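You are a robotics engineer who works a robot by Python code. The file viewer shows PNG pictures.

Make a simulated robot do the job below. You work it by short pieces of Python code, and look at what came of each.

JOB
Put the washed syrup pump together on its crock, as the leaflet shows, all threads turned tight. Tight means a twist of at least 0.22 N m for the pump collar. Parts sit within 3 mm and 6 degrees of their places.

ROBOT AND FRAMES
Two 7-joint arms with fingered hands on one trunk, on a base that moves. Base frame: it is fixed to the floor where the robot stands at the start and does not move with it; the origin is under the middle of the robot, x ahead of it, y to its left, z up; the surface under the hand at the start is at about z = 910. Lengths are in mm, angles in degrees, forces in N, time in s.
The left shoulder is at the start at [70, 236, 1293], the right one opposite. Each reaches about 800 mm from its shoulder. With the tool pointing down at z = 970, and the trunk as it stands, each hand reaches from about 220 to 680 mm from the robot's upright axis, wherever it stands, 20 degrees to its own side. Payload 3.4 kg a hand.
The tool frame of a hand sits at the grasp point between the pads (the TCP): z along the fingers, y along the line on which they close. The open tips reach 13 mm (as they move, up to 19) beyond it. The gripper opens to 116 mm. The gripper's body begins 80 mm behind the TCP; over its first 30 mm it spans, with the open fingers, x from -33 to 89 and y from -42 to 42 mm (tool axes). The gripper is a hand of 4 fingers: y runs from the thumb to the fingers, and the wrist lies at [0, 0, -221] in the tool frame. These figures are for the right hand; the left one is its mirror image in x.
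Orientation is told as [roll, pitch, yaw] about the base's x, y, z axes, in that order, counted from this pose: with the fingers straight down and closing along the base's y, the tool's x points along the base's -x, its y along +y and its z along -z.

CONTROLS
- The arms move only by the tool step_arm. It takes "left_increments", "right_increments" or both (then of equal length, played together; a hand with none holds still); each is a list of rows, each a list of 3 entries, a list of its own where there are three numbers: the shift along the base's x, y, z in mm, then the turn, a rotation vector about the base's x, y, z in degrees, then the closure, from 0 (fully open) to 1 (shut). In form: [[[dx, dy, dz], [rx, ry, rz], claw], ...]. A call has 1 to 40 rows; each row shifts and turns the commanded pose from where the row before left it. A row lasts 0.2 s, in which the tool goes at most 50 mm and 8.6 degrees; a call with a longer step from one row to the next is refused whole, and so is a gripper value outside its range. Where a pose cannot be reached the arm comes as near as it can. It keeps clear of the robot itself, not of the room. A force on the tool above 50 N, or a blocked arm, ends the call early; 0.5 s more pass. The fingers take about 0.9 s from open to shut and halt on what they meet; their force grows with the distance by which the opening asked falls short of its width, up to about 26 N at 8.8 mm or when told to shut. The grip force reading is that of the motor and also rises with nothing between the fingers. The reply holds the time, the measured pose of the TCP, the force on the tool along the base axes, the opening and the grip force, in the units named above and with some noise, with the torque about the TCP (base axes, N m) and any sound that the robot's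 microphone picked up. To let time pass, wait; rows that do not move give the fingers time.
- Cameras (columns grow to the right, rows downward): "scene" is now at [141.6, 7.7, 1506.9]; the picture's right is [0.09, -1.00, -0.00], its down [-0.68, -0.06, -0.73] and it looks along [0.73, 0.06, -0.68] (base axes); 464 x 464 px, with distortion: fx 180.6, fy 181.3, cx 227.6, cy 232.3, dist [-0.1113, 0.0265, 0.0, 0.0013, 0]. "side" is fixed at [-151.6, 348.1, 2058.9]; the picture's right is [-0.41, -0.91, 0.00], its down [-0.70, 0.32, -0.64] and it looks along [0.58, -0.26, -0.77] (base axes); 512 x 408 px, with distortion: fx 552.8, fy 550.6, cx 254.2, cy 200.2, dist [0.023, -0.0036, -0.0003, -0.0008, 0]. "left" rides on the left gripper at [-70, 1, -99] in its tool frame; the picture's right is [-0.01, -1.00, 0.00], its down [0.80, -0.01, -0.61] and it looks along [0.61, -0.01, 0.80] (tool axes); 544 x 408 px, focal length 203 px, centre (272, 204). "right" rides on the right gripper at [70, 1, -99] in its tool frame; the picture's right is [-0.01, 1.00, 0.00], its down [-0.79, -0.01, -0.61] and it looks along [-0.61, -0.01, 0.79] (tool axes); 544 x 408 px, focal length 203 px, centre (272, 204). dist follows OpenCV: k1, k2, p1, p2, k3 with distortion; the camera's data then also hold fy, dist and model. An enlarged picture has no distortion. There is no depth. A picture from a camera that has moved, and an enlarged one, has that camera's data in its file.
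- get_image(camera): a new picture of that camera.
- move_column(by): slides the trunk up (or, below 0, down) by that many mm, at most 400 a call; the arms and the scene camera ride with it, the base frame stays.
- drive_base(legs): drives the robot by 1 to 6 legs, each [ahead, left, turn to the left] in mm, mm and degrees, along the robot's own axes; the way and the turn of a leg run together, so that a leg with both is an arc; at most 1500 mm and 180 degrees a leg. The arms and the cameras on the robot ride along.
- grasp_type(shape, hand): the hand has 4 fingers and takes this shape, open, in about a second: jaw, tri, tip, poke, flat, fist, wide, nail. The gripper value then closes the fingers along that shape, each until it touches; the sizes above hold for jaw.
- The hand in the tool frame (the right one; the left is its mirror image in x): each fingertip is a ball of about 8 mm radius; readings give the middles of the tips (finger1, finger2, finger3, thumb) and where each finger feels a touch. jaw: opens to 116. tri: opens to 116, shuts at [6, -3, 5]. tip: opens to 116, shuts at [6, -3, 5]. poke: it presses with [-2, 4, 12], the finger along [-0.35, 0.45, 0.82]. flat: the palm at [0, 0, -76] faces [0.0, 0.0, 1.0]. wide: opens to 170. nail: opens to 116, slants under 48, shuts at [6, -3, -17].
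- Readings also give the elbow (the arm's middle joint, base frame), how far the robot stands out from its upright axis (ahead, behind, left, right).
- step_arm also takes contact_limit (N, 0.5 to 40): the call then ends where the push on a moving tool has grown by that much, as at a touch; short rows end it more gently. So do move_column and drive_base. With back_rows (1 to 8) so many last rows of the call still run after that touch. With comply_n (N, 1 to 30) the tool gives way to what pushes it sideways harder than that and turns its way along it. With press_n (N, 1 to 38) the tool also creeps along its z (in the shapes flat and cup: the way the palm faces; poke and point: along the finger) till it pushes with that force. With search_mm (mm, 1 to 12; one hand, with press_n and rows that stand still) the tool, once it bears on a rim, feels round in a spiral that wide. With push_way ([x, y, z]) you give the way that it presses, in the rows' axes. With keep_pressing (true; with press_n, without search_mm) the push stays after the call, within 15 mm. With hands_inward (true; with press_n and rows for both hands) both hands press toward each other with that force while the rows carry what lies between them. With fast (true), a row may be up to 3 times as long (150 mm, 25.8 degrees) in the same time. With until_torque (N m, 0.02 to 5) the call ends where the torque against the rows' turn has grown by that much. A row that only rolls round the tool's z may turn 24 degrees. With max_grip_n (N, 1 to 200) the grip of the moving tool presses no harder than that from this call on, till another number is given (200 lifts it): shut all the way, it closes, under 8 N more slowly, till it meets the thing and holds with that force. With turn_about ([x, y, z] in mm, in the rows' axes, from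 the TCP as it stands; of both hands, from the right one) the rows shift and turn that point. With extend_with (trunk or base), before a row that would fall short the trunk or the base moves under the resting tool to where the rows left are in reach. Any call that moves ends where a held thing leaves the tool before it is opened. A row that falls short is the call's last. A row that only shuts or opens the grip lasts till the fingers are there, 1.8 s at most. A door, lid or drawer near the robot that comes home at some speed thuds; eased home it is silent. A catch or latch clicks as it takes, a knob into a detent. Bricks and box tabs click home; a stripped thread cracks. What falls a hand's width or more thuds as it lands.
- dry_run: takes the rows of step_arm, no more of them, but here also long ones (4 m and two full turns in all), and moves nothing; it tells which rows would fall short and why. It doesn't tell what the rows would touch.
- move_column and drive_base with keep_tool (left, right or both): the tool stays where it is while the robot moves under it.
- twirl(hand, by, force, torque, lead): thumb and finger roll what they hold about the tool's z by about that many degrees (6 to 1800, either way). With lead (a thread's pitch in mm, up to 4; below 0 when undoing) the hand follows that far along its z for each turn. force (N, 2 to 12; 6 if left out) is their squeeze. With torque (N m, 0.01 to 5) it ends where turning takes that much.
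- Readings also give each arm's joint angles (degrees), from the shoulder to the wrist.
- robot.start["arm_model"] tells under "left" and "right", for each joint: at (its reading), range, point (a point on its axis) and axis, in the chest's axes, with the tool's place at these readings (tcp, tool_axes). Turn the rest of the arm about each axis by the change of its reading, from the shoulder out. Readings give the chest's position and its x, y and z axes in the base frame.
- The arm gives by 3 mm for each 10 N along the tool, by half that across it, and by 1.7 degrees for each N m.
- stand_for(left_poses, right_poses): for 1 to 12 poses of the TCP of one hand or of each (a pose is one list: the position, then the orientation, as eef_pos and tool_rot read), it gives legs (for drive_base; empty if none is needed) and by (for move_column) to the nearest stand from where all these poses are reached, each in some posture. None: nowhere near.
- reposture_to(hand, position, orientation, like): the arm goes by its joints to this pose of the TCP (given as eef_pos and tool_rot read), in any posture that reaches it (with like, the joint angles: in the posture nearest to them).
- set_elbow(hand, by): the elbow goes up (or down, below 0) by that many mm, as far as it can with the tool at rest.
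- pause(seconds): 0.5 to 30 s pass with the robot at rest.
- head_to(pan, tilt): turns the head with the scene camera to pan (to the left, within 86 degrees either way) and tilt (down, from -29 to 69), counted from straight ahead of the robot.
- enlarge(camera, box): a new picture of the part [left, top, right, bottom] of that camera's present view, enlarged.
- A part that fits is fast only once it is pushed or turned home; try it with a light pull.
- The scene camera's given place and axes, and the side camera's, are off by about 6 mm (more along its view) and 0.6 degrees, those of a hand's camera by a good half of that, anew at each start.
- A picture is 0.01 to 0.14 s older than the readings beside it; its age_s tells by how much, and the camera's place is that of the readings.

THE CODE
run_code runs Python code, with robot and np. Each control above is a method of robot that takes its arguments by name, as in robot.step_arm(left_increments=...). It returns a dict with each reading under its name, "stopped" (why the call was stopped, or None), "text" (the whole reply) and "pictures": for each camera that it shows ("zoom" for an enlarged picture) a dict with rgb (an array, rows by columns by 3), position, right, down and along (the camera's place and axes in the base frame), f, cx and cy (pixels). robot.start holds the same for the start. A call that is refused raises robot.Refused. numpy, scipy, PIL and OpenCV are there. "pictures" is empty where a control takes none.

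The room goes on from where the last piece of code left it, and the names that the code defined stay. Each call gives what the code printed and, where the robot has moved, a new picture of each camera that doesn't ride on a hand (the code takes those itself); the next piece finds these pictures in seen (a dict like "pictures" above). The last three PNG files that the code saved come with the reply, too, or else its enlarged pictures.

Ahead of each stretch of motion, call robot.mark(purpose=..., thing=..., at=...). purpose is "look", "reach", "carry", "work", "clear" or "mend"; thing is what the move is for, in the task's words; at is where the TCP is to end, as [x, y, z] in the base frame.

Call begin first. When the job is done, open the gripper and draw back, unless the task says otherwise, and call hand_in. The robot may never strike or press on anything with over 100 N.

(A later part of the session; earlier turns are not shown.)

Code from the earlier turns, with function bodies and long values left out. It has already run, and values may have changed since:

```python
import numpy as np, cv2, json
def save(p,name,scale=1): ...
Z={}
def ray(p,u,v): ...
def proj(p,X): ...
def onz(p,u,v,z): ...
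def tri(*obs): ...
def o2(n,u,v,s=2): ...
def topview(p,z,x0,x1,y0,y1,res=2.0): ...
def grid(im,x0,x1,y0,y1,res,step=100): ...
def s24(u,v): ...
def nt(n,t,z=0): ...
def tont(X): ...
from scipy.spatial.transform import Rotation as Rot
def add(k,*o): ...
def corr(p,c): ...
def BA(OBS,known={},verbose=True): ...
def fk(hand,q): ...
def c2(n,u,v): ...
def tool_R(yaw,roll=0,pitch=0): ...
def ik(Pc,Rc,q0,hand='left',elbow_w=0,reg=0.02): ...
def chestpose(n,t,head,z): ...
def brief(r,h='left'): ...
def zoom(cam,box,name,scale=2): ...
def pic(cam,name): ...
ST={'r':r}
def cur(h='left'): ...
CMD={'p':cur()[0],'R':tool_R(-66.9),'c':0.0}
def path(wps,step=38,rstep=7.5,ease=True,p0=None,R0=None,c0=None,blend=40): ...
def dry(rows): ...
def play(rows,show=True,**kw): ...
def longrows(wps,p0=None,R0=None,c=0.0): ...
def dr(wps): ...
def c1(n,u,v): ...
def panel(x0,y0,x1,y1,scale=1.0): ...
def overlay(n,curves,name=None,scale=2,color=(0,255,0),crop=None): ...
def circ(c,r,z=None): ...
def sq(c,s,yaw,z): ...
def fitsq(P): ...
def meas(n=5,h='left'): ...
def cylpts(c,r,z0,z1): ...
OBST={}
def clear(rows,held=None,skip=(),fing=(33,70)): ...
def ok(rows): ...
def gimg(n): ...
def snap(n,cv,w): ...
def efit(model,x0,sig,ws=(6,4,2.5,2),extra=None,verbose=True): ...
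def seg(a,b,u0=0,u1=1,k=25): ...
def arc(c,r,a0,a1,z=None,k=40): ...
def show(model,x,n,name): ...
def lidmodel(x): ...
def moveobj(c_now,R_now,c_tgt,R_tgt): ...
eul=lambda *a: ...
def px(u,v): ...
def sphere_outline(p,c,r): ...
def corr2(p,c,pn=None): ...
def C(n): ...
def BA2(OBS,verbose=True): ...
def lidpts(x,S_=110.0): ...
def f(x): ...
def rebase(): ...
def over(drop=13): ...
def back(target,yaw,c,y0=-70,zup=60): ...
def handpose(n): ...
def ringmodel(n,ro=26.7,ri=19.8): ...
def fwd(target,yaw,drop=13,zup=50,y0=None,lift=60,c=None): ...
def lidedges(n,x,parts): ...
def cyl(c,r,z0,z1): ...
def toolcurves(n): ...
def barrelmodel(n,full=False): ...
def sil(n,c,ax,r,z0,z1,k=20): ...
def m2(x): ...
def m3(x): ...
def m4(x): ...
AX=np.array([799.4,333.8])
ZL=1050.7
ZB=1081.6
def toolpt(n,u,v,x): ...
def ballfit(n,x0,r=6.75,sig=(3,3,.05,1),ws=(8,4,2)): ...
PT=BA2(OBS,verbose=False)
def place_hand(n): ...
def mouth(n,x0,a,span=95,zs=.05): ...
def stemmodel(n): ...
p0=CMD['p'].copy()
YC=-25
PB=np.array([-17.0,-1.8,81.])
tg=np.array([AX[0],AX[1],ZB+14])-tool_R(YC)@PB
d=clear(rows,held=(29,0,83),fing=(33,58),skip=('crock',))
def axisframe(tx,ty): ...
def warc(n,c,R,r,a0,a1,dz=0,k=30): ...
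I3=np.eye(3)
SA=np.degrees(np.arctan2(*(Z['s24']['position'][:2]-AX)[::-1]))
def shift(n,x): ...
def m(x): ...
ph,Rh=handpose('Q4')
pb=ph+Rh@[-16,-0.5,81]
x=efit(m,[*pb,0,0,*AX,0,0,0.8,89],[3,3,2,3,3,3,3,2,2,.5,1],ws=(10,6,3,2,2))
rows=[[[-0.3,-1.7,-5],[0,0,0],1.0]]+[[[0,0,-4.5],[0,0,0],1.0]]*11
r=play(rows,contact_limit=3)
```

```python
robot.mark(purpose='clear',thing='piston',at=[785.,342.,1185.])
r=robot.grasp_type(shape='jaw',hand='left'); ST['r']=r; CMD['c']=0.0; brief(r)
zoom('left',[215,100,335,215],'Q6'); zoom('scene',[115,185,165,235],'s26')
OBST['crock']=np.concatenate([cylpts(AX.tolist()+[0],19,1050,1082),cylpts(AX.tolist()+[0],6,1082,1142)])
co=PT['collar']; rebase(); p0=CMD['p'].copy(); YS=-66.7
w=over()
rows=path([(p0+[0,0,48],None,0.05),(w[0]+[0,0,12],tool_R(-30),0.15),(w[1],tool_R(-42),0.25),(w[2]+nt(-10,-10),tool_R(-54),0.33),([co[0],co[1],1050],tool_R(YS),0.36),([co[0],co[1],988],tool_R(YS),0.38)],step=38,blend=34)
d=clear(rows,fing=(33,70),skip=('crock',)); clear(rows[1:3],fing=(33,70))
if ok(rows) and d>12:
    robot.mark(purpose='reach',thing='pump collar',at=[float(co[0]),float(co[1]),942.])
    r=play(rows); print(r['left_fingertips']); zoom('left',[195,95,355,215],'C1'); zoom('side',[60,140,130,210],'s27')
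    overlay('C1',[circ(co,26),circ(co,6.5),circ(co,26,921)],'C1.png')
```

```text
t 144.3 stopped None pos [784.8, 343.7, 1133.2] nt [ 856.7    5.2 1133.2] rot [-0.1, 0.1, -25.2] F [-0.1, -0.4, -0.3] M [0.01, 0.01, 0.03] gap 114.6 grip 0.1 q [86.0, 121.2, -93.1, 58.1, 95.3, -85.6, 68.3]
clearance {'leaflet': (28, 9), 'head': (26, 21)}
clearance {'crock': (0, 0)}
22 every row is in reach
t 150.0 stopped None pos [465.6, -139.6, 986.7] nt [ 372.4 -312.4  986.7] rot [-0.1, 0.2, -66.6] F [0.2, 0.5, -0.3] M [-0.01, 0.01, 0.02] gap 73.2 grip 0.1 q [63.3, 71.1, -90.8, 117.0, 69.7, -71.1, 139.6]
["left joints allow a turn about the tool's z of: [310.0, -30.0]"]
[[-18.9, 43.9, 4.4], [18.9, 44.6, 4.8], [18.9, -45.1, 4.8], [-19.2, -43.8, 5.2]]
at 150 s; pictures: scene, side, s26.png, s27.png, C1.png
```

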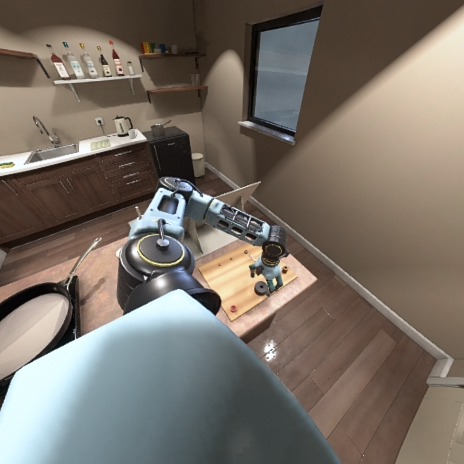

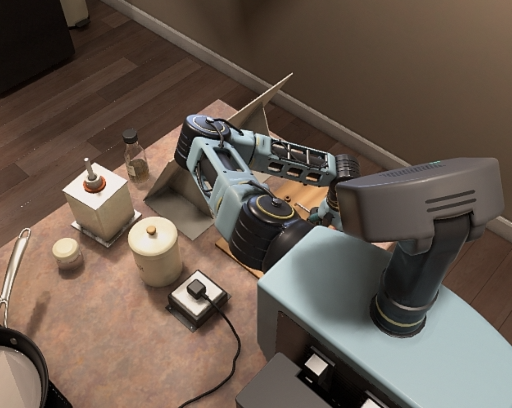

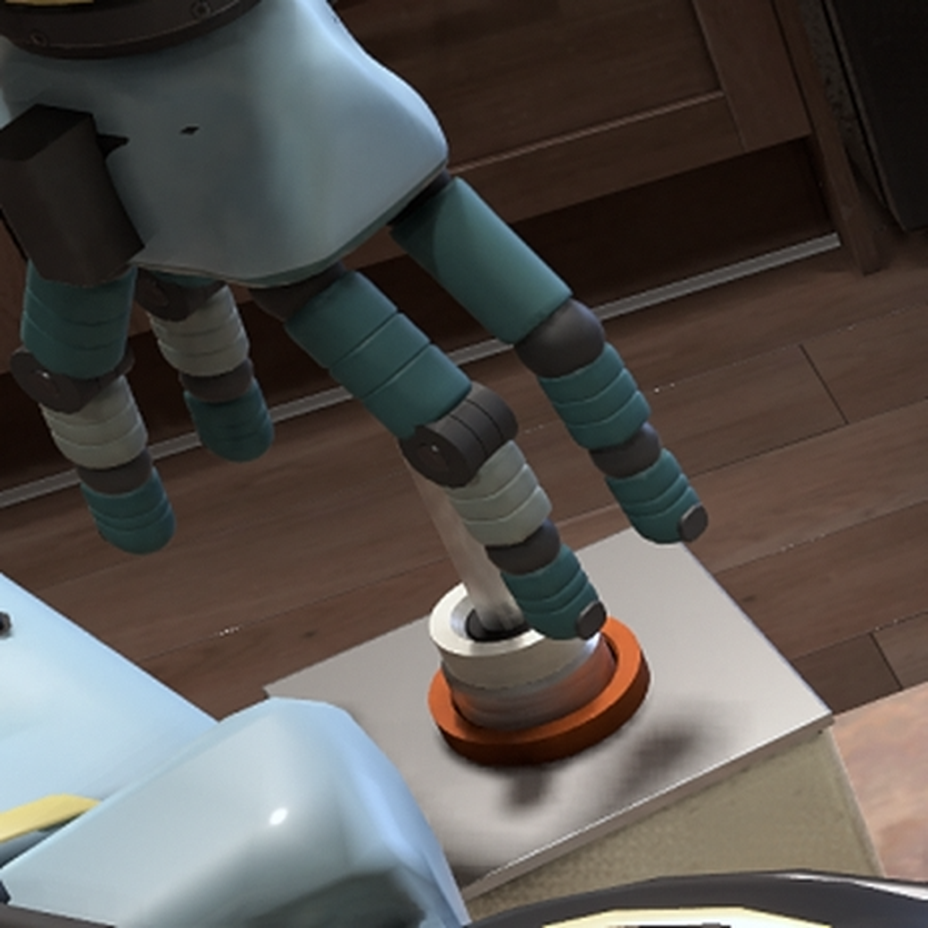

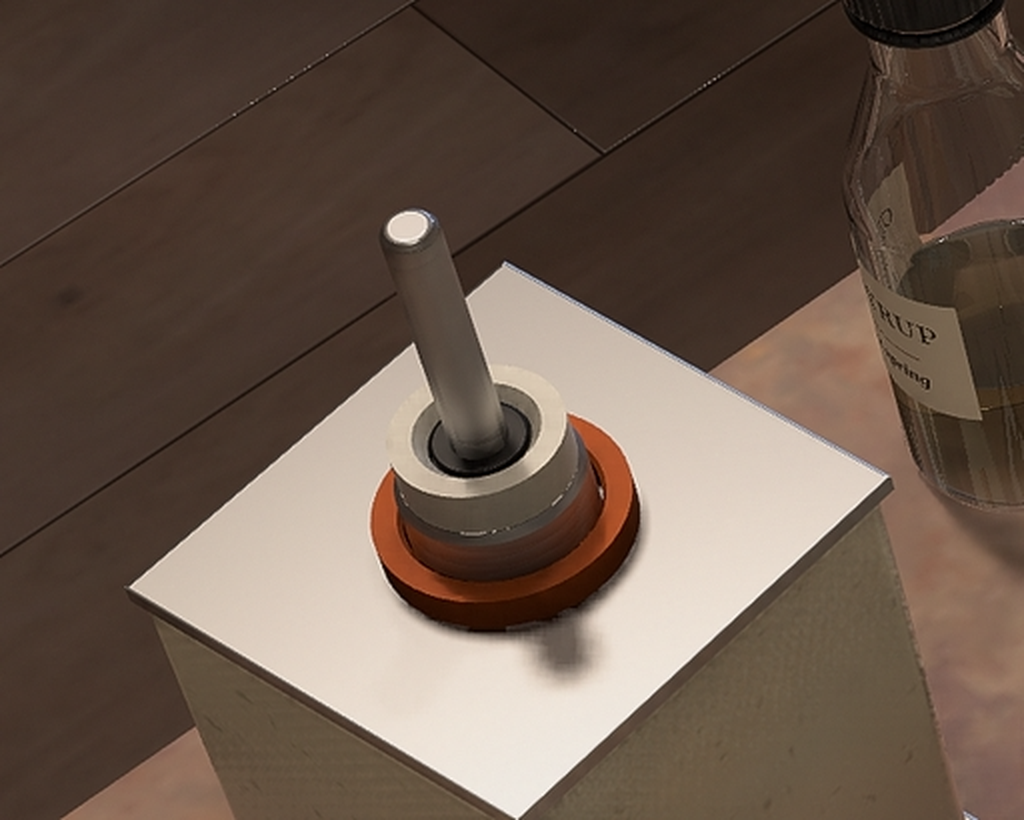

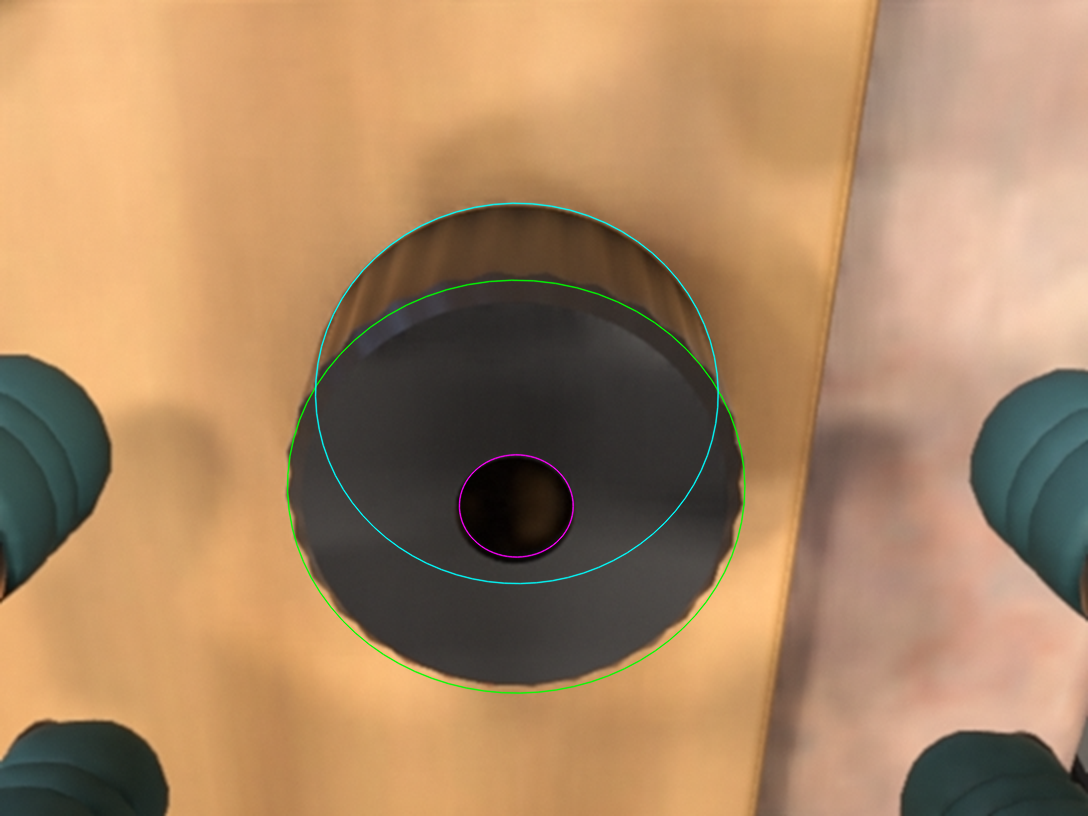

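```python
c0=onz(*c2('C1',516,509),948.0); print(c0)
place_hand('C1')
r=play(path([([c0[0],c0[1],958],tool_R(YS),0.5),([c0[0],c0[1],942],tool_R(YS),0.56)],step=16,blend=5))
zoom('left',[190,125,360,255],'C2')
def collarmodel(n):
    mk=toolcurves(n)
    def m(x):
        a,c,R=mk(x); return [a(6.7,0,360,0,k=50),a(25.8,-25,25,1.5),a(25.8,160,200,26.5),a(24.2,155,205,0),a(25.8,70,100,1.5),a(25.8,-100,-70,1.5)]
    return m
m=collarmodel('C2'); ph,Rh=handpose('C2'); xc=efit(m,[*(Rh.T@(c0-ph)),0,0],[3,3,1,.3,.3],ws=(10,6,3,2)); show(m,xc,'C2','C2.png')
d=tool_R(YS)@np.array([xc[0]-.5,xc[1],0]); print(d)
if np.abs(d).max()<4:
    r=play([[[float(v) for v in d],[0,0,0],0.62]]) if np.abs(d).max()>.8 else None
    r=play([[[0,0,0],[0,0,0],1.0]],max_grip_n=14); print(r['left_fingertips'],r.get('left_touch'))
    robot.mark(purpose='carry',thing='pump collar',at=[float(AX[0]),float(AX[1]),1092.])
    r=play([[[0,0,5],[0,0,0],1.0],[[0,0,12],[0,0,0],1.0],[[0,0,10],[0,0,0],1.0]]); print(r['left_fingertips'],r.get('left_touch'))
    zoom('left',[190,125,360,255],'C3')
    m=collarmodel('C3'); xc=efit(m,[0.5,0,xc[2],0,0],[3,3,2,3,3],ws=(10,6,3,2)); show(m,xc,'C3','C3.png')
```

```text
[ 465.6680599  -135.49395291  948.        ]
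t 151.6 stopped None pos [466.6, -133.1, 942.1] nt [ 375.9 -306.8  942.1] rot [0.1, -0.5, -66.6] F [-0.3, -0.2, 0.7] M [0.01, 0.03, -0.02] gap 50.1 grip 0.1 q [58.5, 68.5, -92.8, 112.6, 64.8, -65.3, 140.2]
["left joints allow a turn about the tool's z of: [310.0, -30.0]"]
fit [-0.88 -1.12 -4.63  0.05 -0.54] res [(0.54, 47), (0.14, 25), (0.15, 25), (0.22, 23), (0.63, 18), (0.51, 16)]
[-0.48690535 -1.7083239   0.        ]
t 152.5 stopped None pos [465.7, -134.7, 943.0] nt [ 374.4 -307.9  943. ] rot [0.0, -0.5, -66.6] F [-0.5, -0.1, 0.0] M [-0.02, 0.0, 0.01] gap 43.8 grip 0.0 q [58.4, 68.1, -92.8, 112.2, 64.9, -65.3, 140.2]
["left joints allow a turn about the tool's z of: [310.0, -30.0]"]
t 154.0 stopped None pos [465.7, -134.6, 942.9] nt [ 374.5 -307.8  942.9] rot [0.0, -0.5, -66.6] F [0.1, 0.1, -0.1] M [0.01, 0.0, -0.01] gap 35.0 grip 12.0 q [58.4, 68.1, -92.8, 112.2, 64.9, -65.3, 140.2]
["left joints allow a turn about the tool's z of: [310.0, -30.0]"]
[[-18.5, 24.6, 3.7], [19.1, 25.0, 4.0], [19.4, -24.3, 4.4], [-18.8, -24.0, 4.7]] [[-15.4, 20.4, 3.7], [14.7, 21.5, 3.2], [15.9, -20.5, 4.5], [-16.4, -19.8, 4.1]]
t 155.3 stopped None pos [466.0, -134.5, 969.4] nt [ 374.8 -307.9  969.4] rot [0.1, -0.5, -66.6] F [0.5, 0.7, 0.0] M [0.0, 0.01, 0.03] gap 35.8 grip 13.7 q [60.3, 70.4, -90.8, 115.9, 66.9, -68.7, 140.3]
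["left joints allow a turn about the tool's z of: [310.0, -30.0]"]
[[-18.5, 24.6, 3.7], [19.1, 25.0, 4.0], [19.4, -24.3, 4.4], [-18.8, -24.0, 4.7]] [[-16.3, 19.8, 4.3], [14.4, 20.6, 4.6], [16.4, -20.0, 4.0], [-15.2, -19.8, 3.8]]
fit [ 0.3  -0.35 -5.94 -0.15 -0.86] res [(0.93, 43), (0.33, 25), (0.13, 25), (0.26, 23), (0.61, 20), (0.61, 15)]
at 155 s; pictures: scene, side, C2.png, C3.png
```

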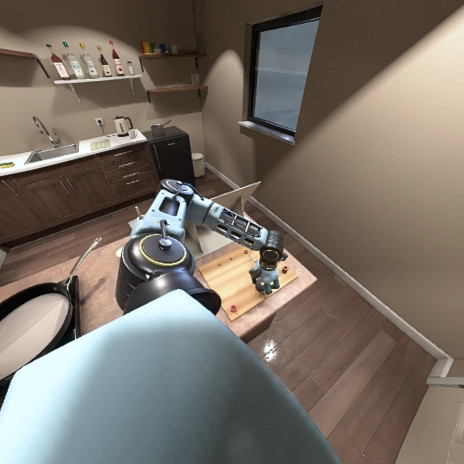

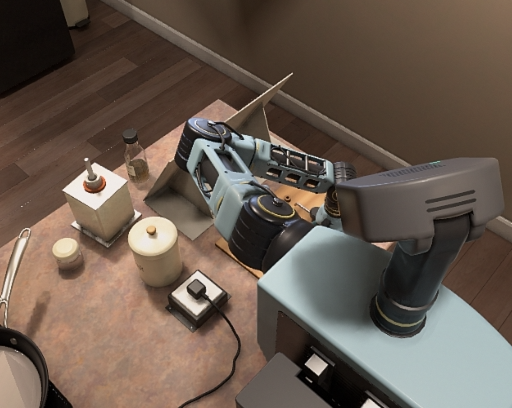

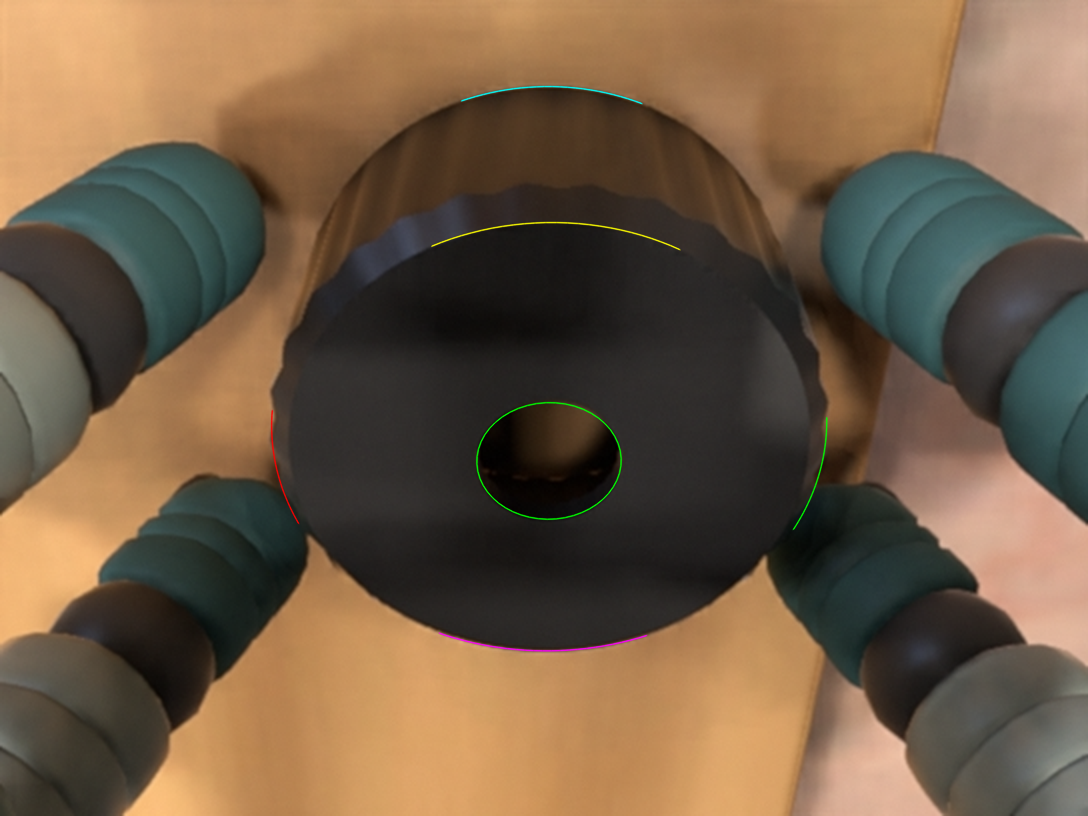

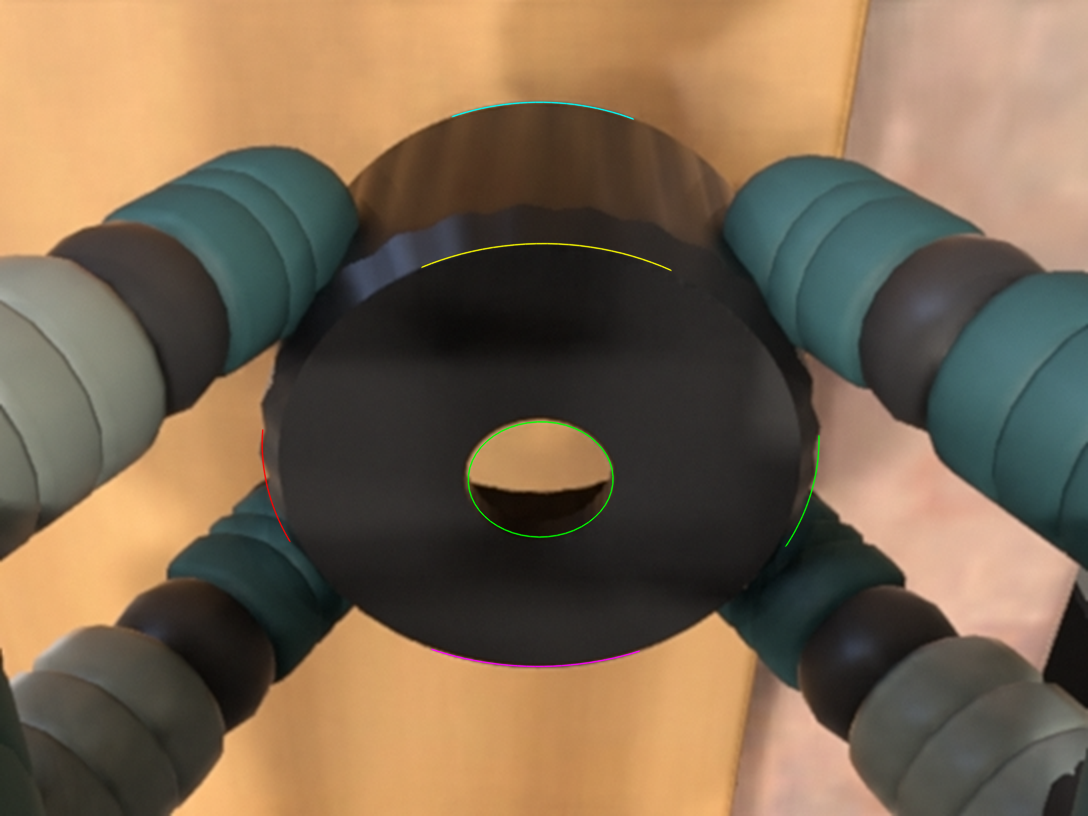

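```python
AX=np.array([800.2,333.2]); rebase(); p0=CMD['p'].copy(); YC=62
tg=np.array([AX[0],AX[1],1144.])
rows=path([(p0+[0,0,70],None),(nt(545,-200,1210),tool_R(-38)),(nt(680,-90,1236),tool_R(-2)),(nt(800,-30,1222),tool_R(36)),(tg+[0,0,46],tool_R(YC-3)),(tg,tool_R(YC))],step=32,blend=24)
d=clear(rows,held=(27,-6,21),fing=(33,60),skip=('crock',))
if ok(rows) and d>15:
    r=play(rows); print(r['left_fingertips'],r.get('left_touch'))
    zoom('left',[190,110,360,250],'C4'); zoom('scene',[115,185,165,235],'s28'); zoom('left',[252,185,296,220],'C5')
```

```text
clearance {'leaflet': (38, 16), 'head': (29, 0)}
28 every row is in reach
t 162.2 stopped None pos [800.2, 332.1, 1142.2] nt [ 866.3  -11.5 1142.2] rot [0.4, 0.5, 61.7] F [0.4, 0.1, 0.0] M [-0.04, 0.0, 0.01] gap 35.7 grip 14.3 q [80.5, 116.5, -90.3, 51.8, 99.1, -86.1, 153.6]
["left joints allow a turn about the tool's z of: [320.0, -20.0]"]
[[-19.0, 24.2, 3.0], [19.6, 24.2, 4.2], [19.4, -24.3, 4.4], [-18.8, -24.0, 4.7]] [[-15.4, 19.7, 4.2], [15.2, 19.7, 4.1], [16.3, -19.3, 4.1], [-16.3, -20.0, 3.9]]
at 162 s; pictures: scene, side, C4.png, s28.png, C5.png
```

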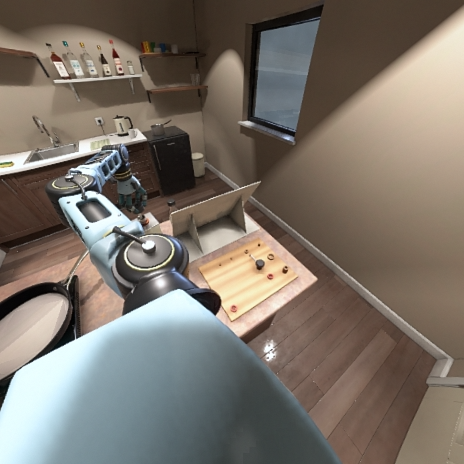

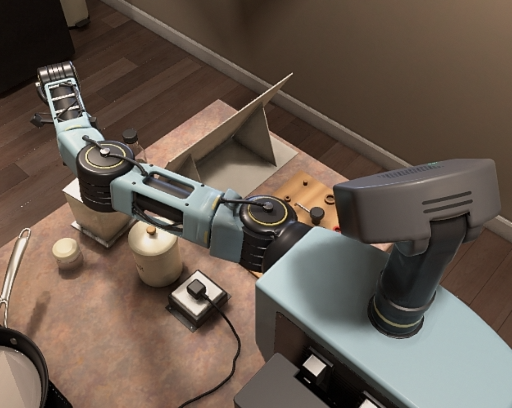

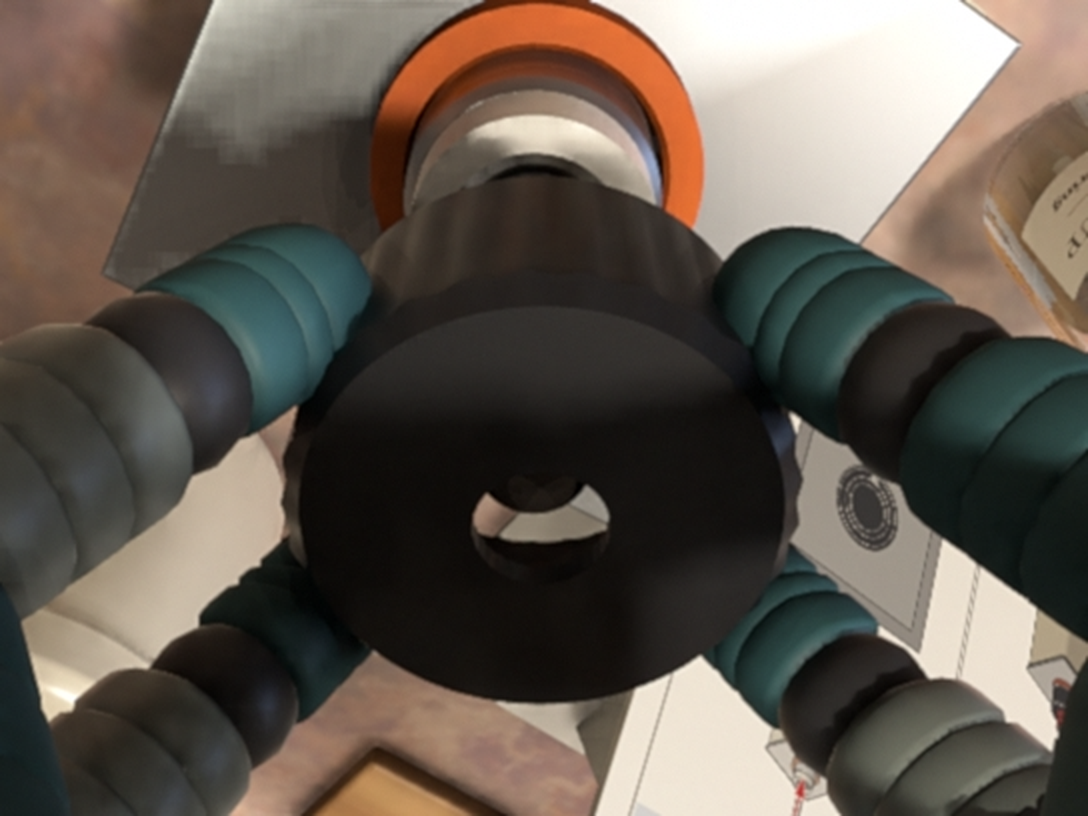

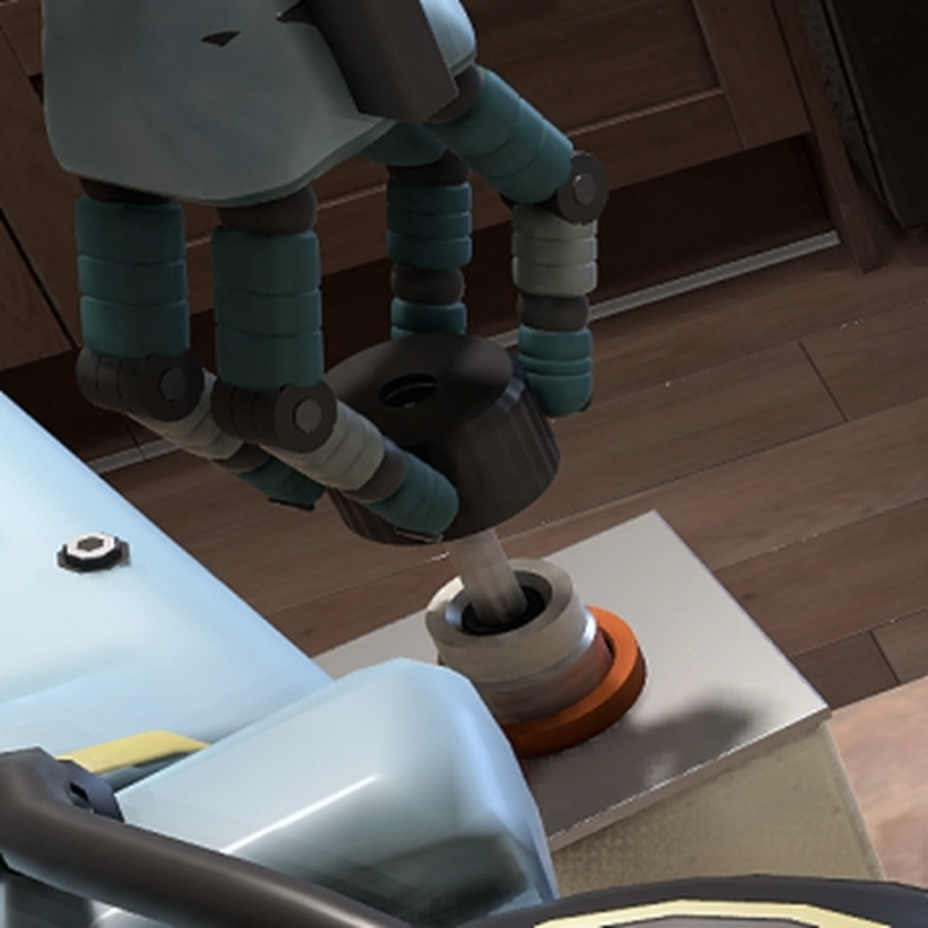

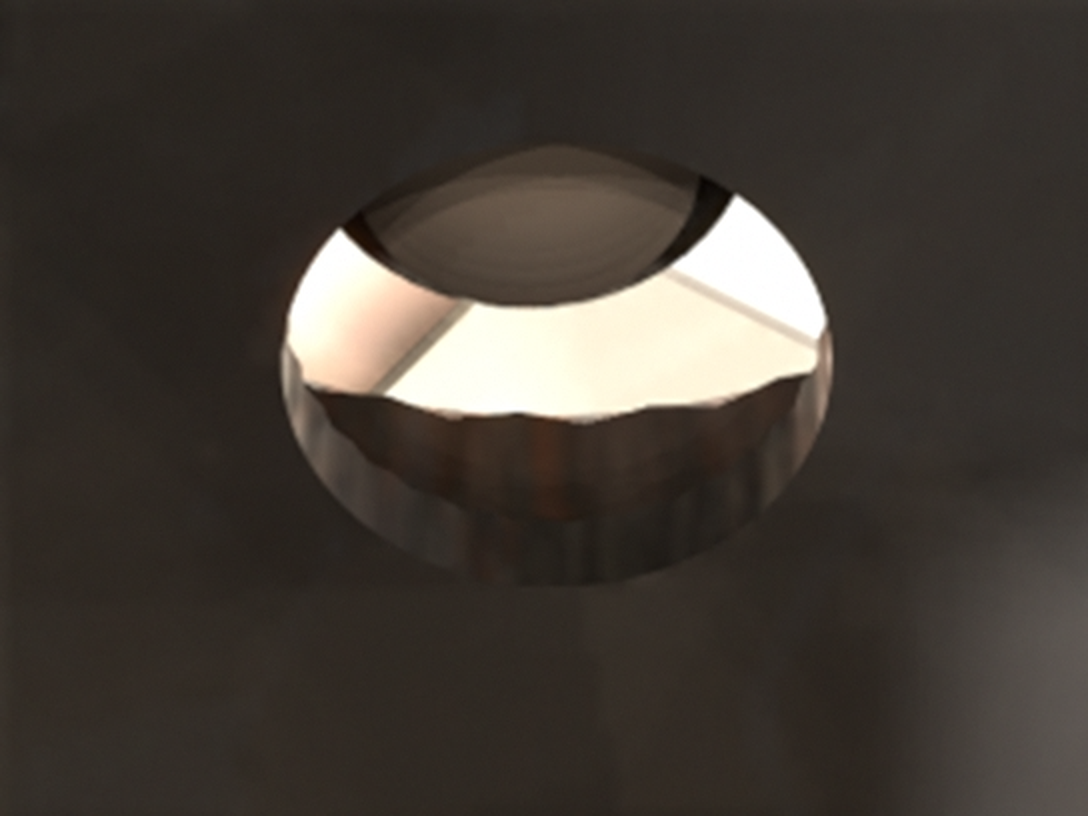

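```python
m=collarmodel('C4'); xc=efit(m,xc,[3,3,2,3,3],ws=(8,4,2))
ph,Rh=handpose('C5')
def ms(x): return [warc('C5',np.array([x[0],x[1],1141.3]),I3,4.3,YC+180-55,YC+180+55,-0.3)]
st=efit(ms,[*AX],[3,3],ws=(25,12,6,3))
ph,Rh=handpose('C5'); hole=ph+Rh@xc[:3]
overlay('C5',[q for _,q in ms(st)]+[circ(hole,6.85)],'o1.png')
print('stem-hole',(st-hole[:2]).round(2))
def mb(x):
    c=np.array([x[0],x[1],ZB]); return [('C4',arc(c,18.14,YC-55,YC+55)),('C4',arc(c+[0,0,ZL+7.4-ZB],26.7,YC-100,YC+100))]+lidedges('C4',np.array([x[0],x[1],ZL,31.3]),[('F',.1,.5),('R',.05,.5),('L',.5,.95)])
y=efit(mb,[*AX],[3,3],ws=(8,4,2)); ph,Rh=handpose('C4'); print('neck-hole',(y-(ph+Rh@xc[:3])[:2]).round(2)); show(mb,y,'C4','o2.png')
```

```text
fit [-0.41 -0.27 -6.06  0.36 -0.62] res [(0.87, 33), (0.12, 25), (0.28, 20), (0.17, 25), (0.57, 16), (0.79, 21)]
fit [801.22 333.78] res [(0.61, 24)]
stem-hole [-0.14  0.95]
fit [801.58 334.03] res [(0.47, 36), (0.35, 33), (0.75, 1), (0.82, 4), (0.47, 11)]
neck-hole [0.22 1.2 ]
at 162 s; pictures: o1.png, o2.png
```

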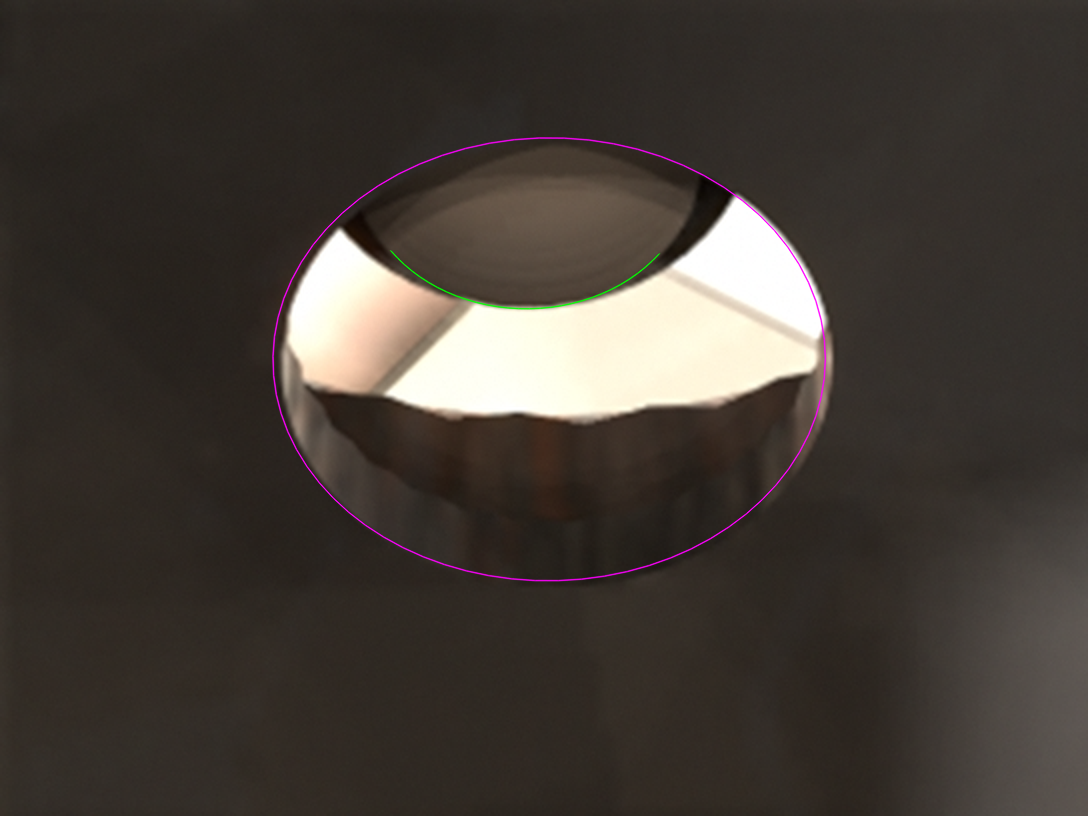

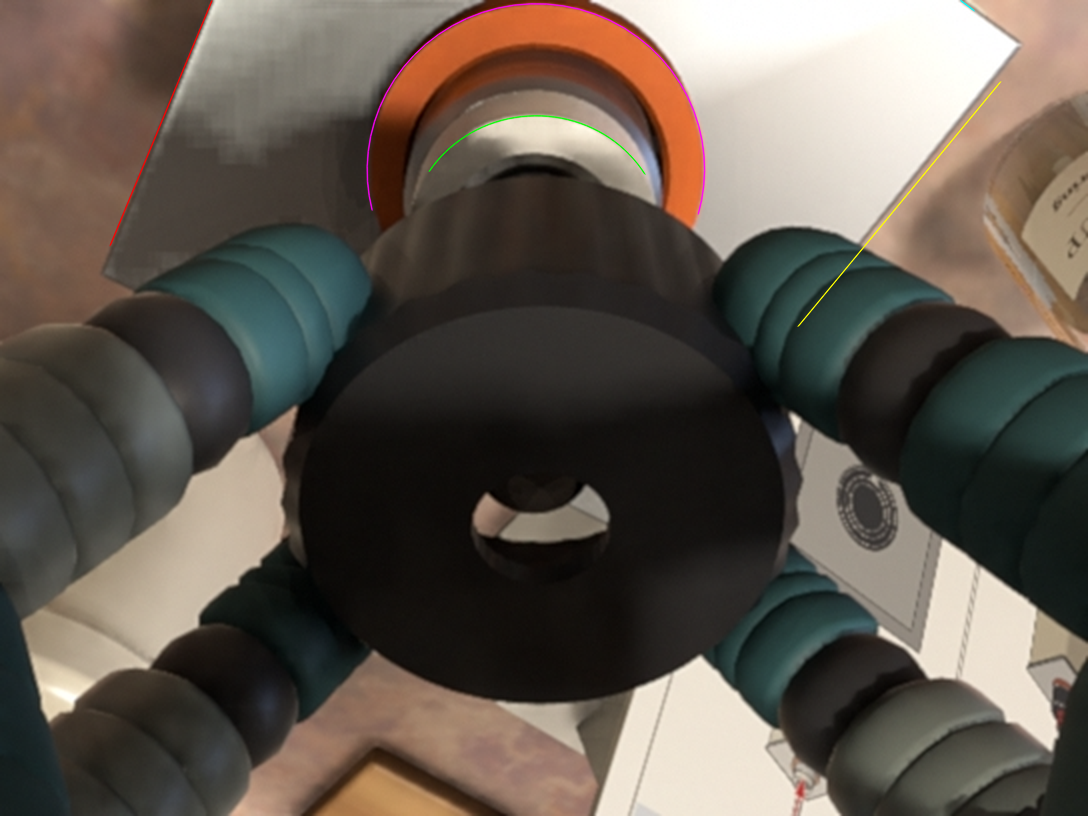

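```python
rv=np.degrees(Rot.from_matrix(tool_R(61.7)@cur()[1].T).as_rotvec()); print(rv)
rows=[[[0.0,1.0,-2],[float(rv[0]),float(rv[1]),0],1.0]]+[[[0,0,-4.8],[0,0,0],1.0]]*13
r=play(rows,contact_limit=5); print(r['left_fingertips'],r.get('left_touch'))
zoom('left',[190,120,360,260],'C6'); zoom('scene',[115,185,165,235],'s29')
```

```text
[ 0.25060281 -0.58923185  0.00174533]
t 165.6 stopped stopped in row 14 (left hand): the force on the tool changed by as much as was asked; the commanded pose now lies on the row's line, as far along as the tool got pos [798.0, 334.1, 1087.8] nt [ 865.1   -8.8 1087.8] rot [-0.3, 0.0, 61.6] F [1.2, 0.8, 2.1] M [0.0, 0.0, 0.03] gap 35.4 grip 13.6 q [85.8, 115.6, -103.2, 51.7, 102.2, -77.5, 153.2]
["left joints allow a turn about the tool's z of: [320.0, -20.0]", "stopped in row 14 (left hand): the force on the tool changed by as much as was asked; the commanded pose now lies on the row's line, as far along as the tool got"]
[[-19.0, 24.2, 3.0], [19.6, 24.2, 4.2], [19.4, -24.3, 4.4], [-18.8, -24.0, 4.7]] [[-16.4, 19.9, 3.7], [15.4, 20.0, 4.2], [14.9, -21.7, 3.7], [-16.0, -20.3, 4.0]]
at 166 s; pictures: scene, side, C6.png, s29.png
```

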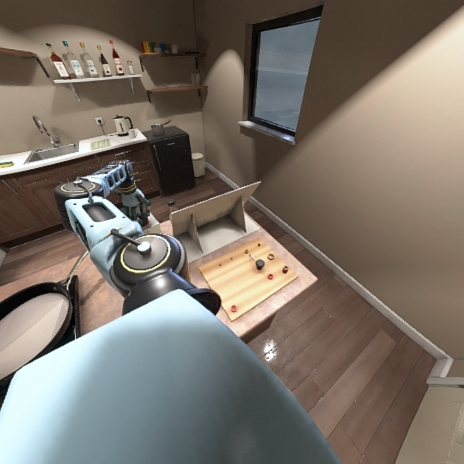

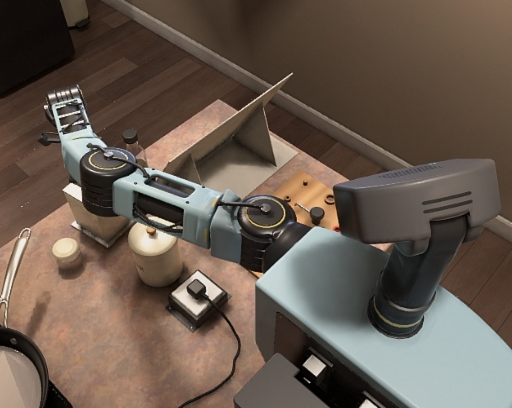

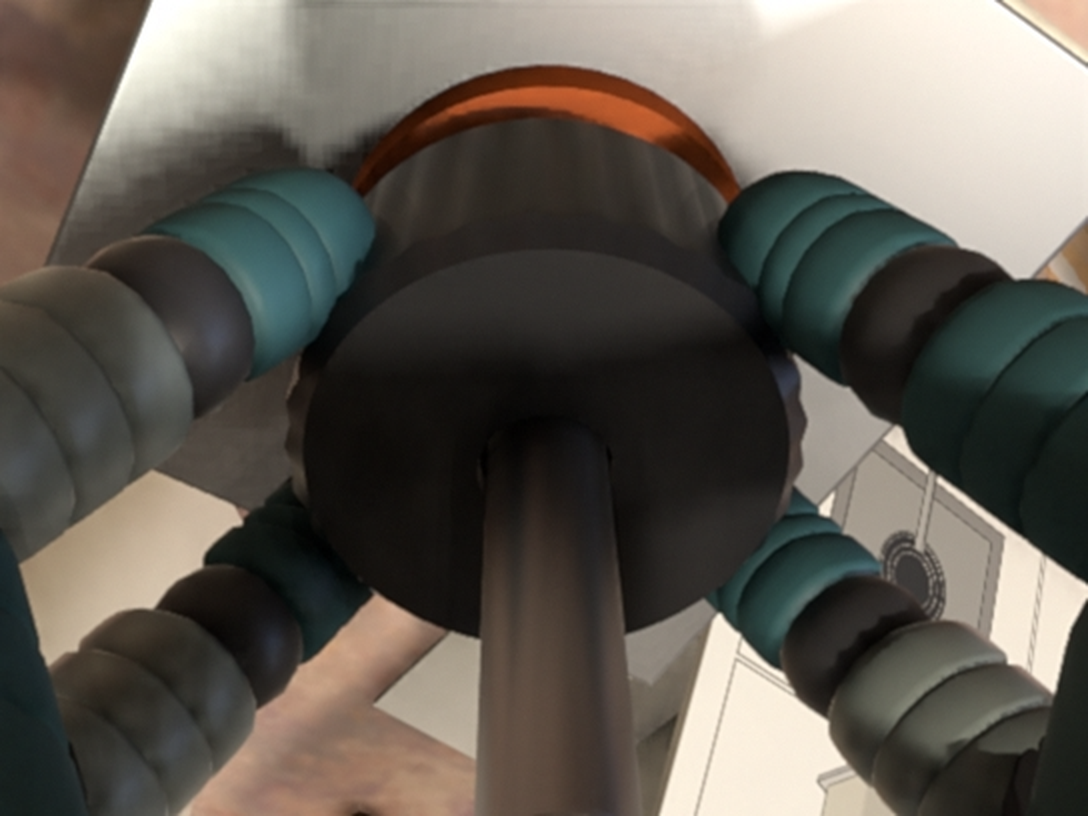

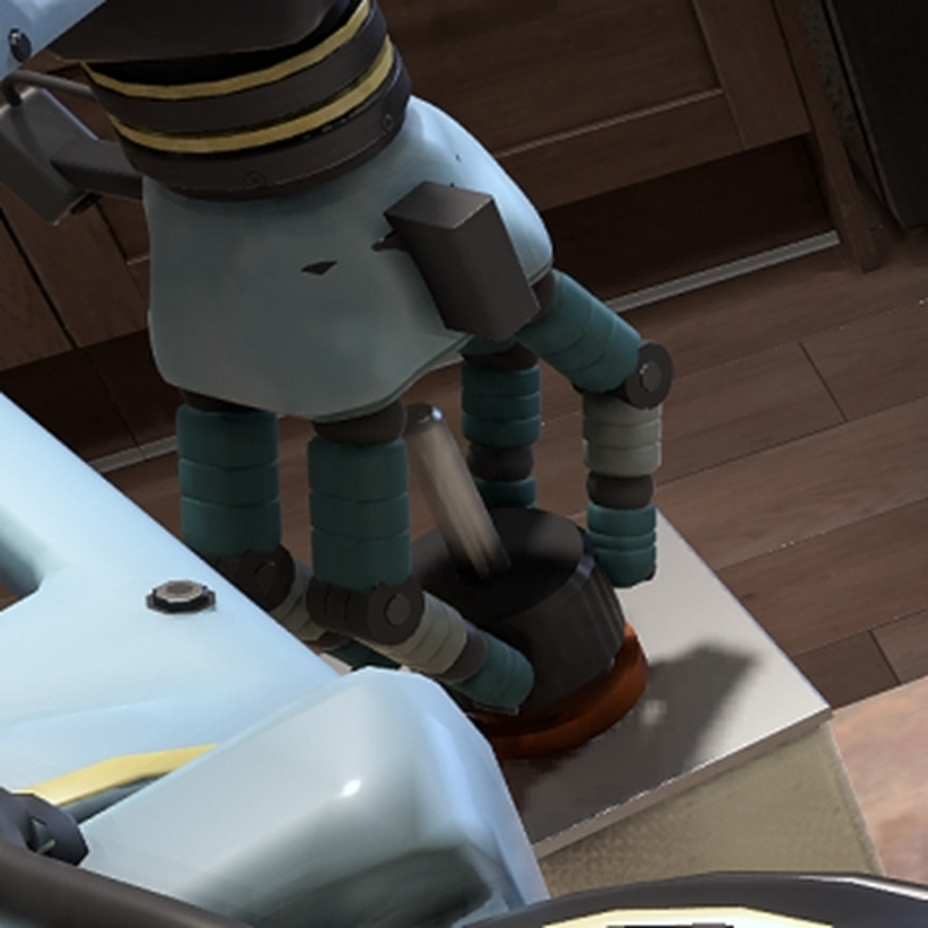

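```python
def turnrows(total,per=16,c=1.0,ramp=True):
    n=int(np.ceil(abs(total)/per))+(1 if ramp else 0); w=np.ones(n)
    if ramp and n>3: w[0]=w[-1]=.5
    w=w/w.sum()*total
    return [[[0,0,0],[0,0,float(a)],c] for a in w]
rows=turnrows(-312,16)
if ok(rows):
    robot.mark(purpose='work',thing='pump collar',at=[float(AX[0]),float(AX[1]),1079.])
    r=play(rows,press_n=4,until_torque=0.15); print(r['left_fingertips'],r.get('left_touch'))
    zoom('left',[190,120,360,260],'C7'); zoom('scene',[115,185,165,235],'s30')
```

```text
21 every row is in reach
t 170.5 stopped None pos [799.9, 332.9, 1085.6] nt [ 866.3  -10.6 1085.6] rot [-0.4, -0.2, 109.7] F [1.5, -0.3, 3.6] M [-0.02, 0.05, 0.03] gap 35.4 grip 14.3 q [93.3, 116.1, -104.0, 51.7, 95.5, -80.1, -158.1]
["left joints allow a turn about the tool's z of: [10.0, -330.0]"]
[[-19.0, 24.2, 3.0], [19.6, 24.2, 4.2], [19.4, -24.3, 4.4], [-18.8, -24.0, 4.7]] [[-16.6, 20.6, 4.5], [14.7, 20.3, 3.9], [16.0, -21.0, 4.6], [-16.3, -20.3, 3.4]]
at 170 s; pictures: scene, side, C7.png, s30.png
```

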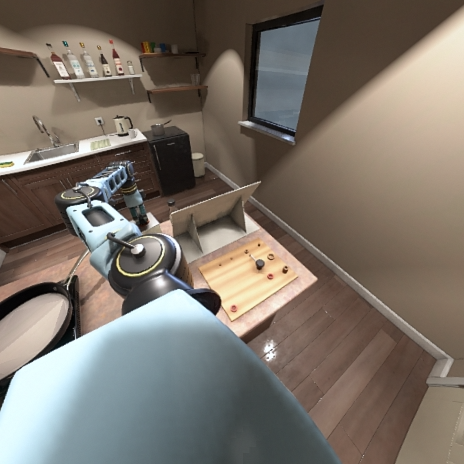

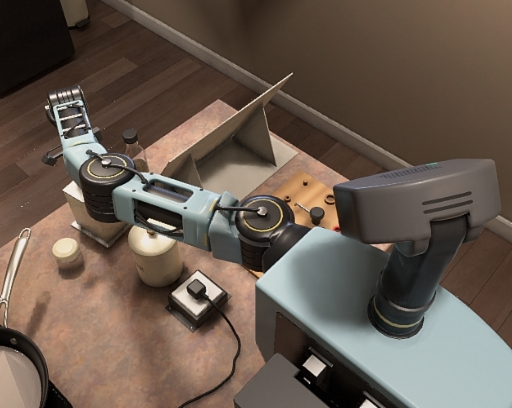

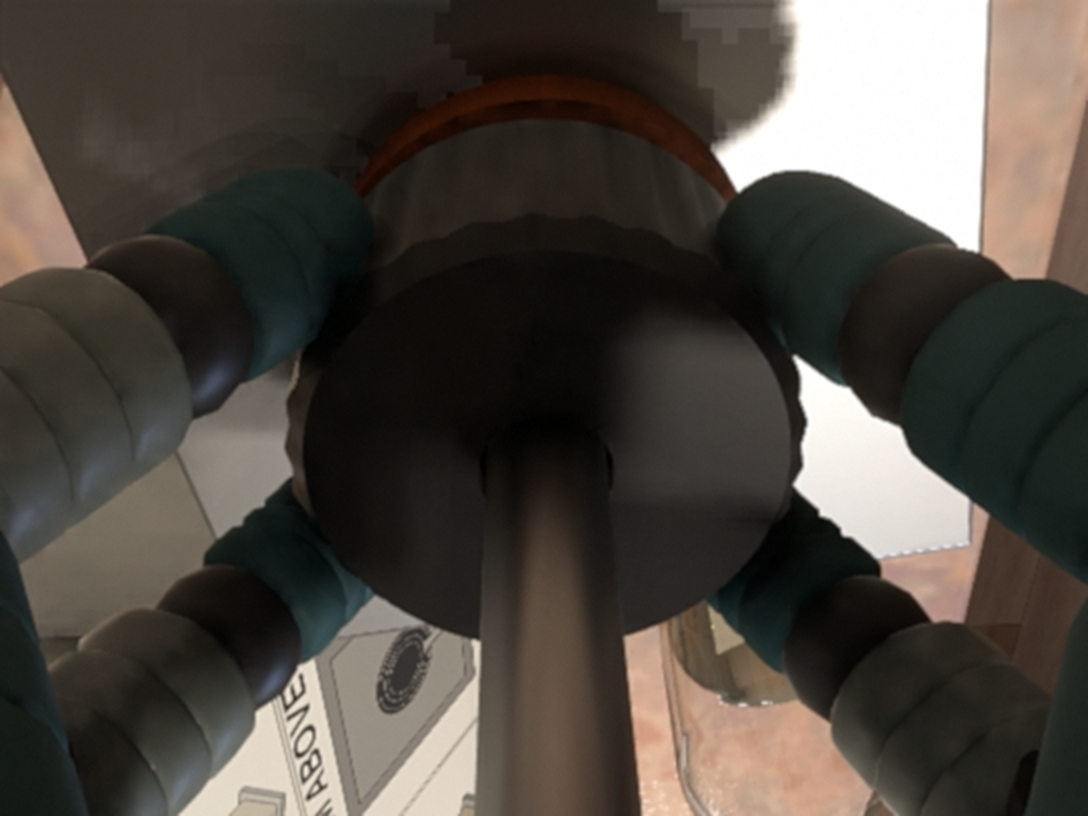

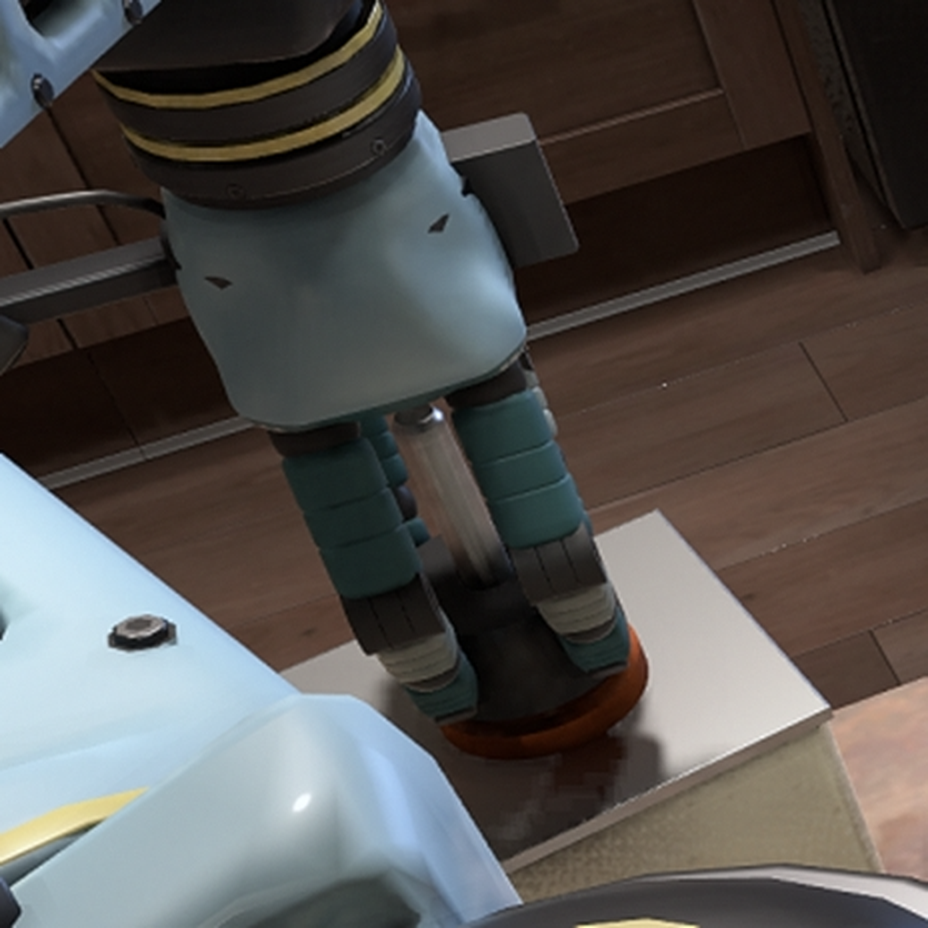

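```python
def rewind(total=316,grip=14):
    rows=[[[0,0,0.8],[0,0,0],0.55]]+turnrows(total,23,0.55)
    rows[-1][2]=0.6
    rows+=[[[0,0,0],[0,0,0],1.0]]
    return play(rows,max_grip_n=grip)
r=rewind(); print(r['left_fingertips'],r.get('left_touch'))
if not r['stopped'] and r['left_finger_gap']>30:
    r=play(turnrows(-318,18),press_n=4,until_torque=0.15)
    zoom('left',[190,120,360,260],'C8'); zoom('scene',[115,185,165,235],'s31')
```

```text
t 176.0 stopped None pos [800.0, 332.6, 1085.1] nt [ 866.3  -11.  1085.1] rot [-0.2, -0.1, 65.8] F [-0.1, -0.7, -0.7] M [-0.05, 0.02, -0.01] gap 34.3 grip 9.8 q [81.4, 114.9, -103.2, 51.6, 106.2, -75.8, 156.8]
["left joints allow a turn about the tool's z of: [330.0, -10.0]"]
[[-18.4, 24.5, 3.8], [19.4, 24.0, 5.6], [19.0, -24.9, 5.7], [-18.8, -25.2, 3.8]] [[-16.4, 21.4, 4.3], [14.1, 20.6, 5.1], [16.8, -20.0, 4.5], [-15.4, -20.2, 3.5]]
t 180.5 stopped None pos [800.1, 333.2, 1082.5] nt [ 866.6  -10.4 1082.5] rot [-0.2, -0.2, 107.7] F [2.7, -0.4, 1.7] M [0.01, -0.01, 0.05] gap 34.1 grip 14.3 q [92.4, 115.6, -104.5, 51.0, 96.8, -79.5, -160.6]
["left joints allow a turn about the tool's z of: [10.0, -330.0]"]
at 181 s; pictures: scene, side, C8.png, s31.png
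```

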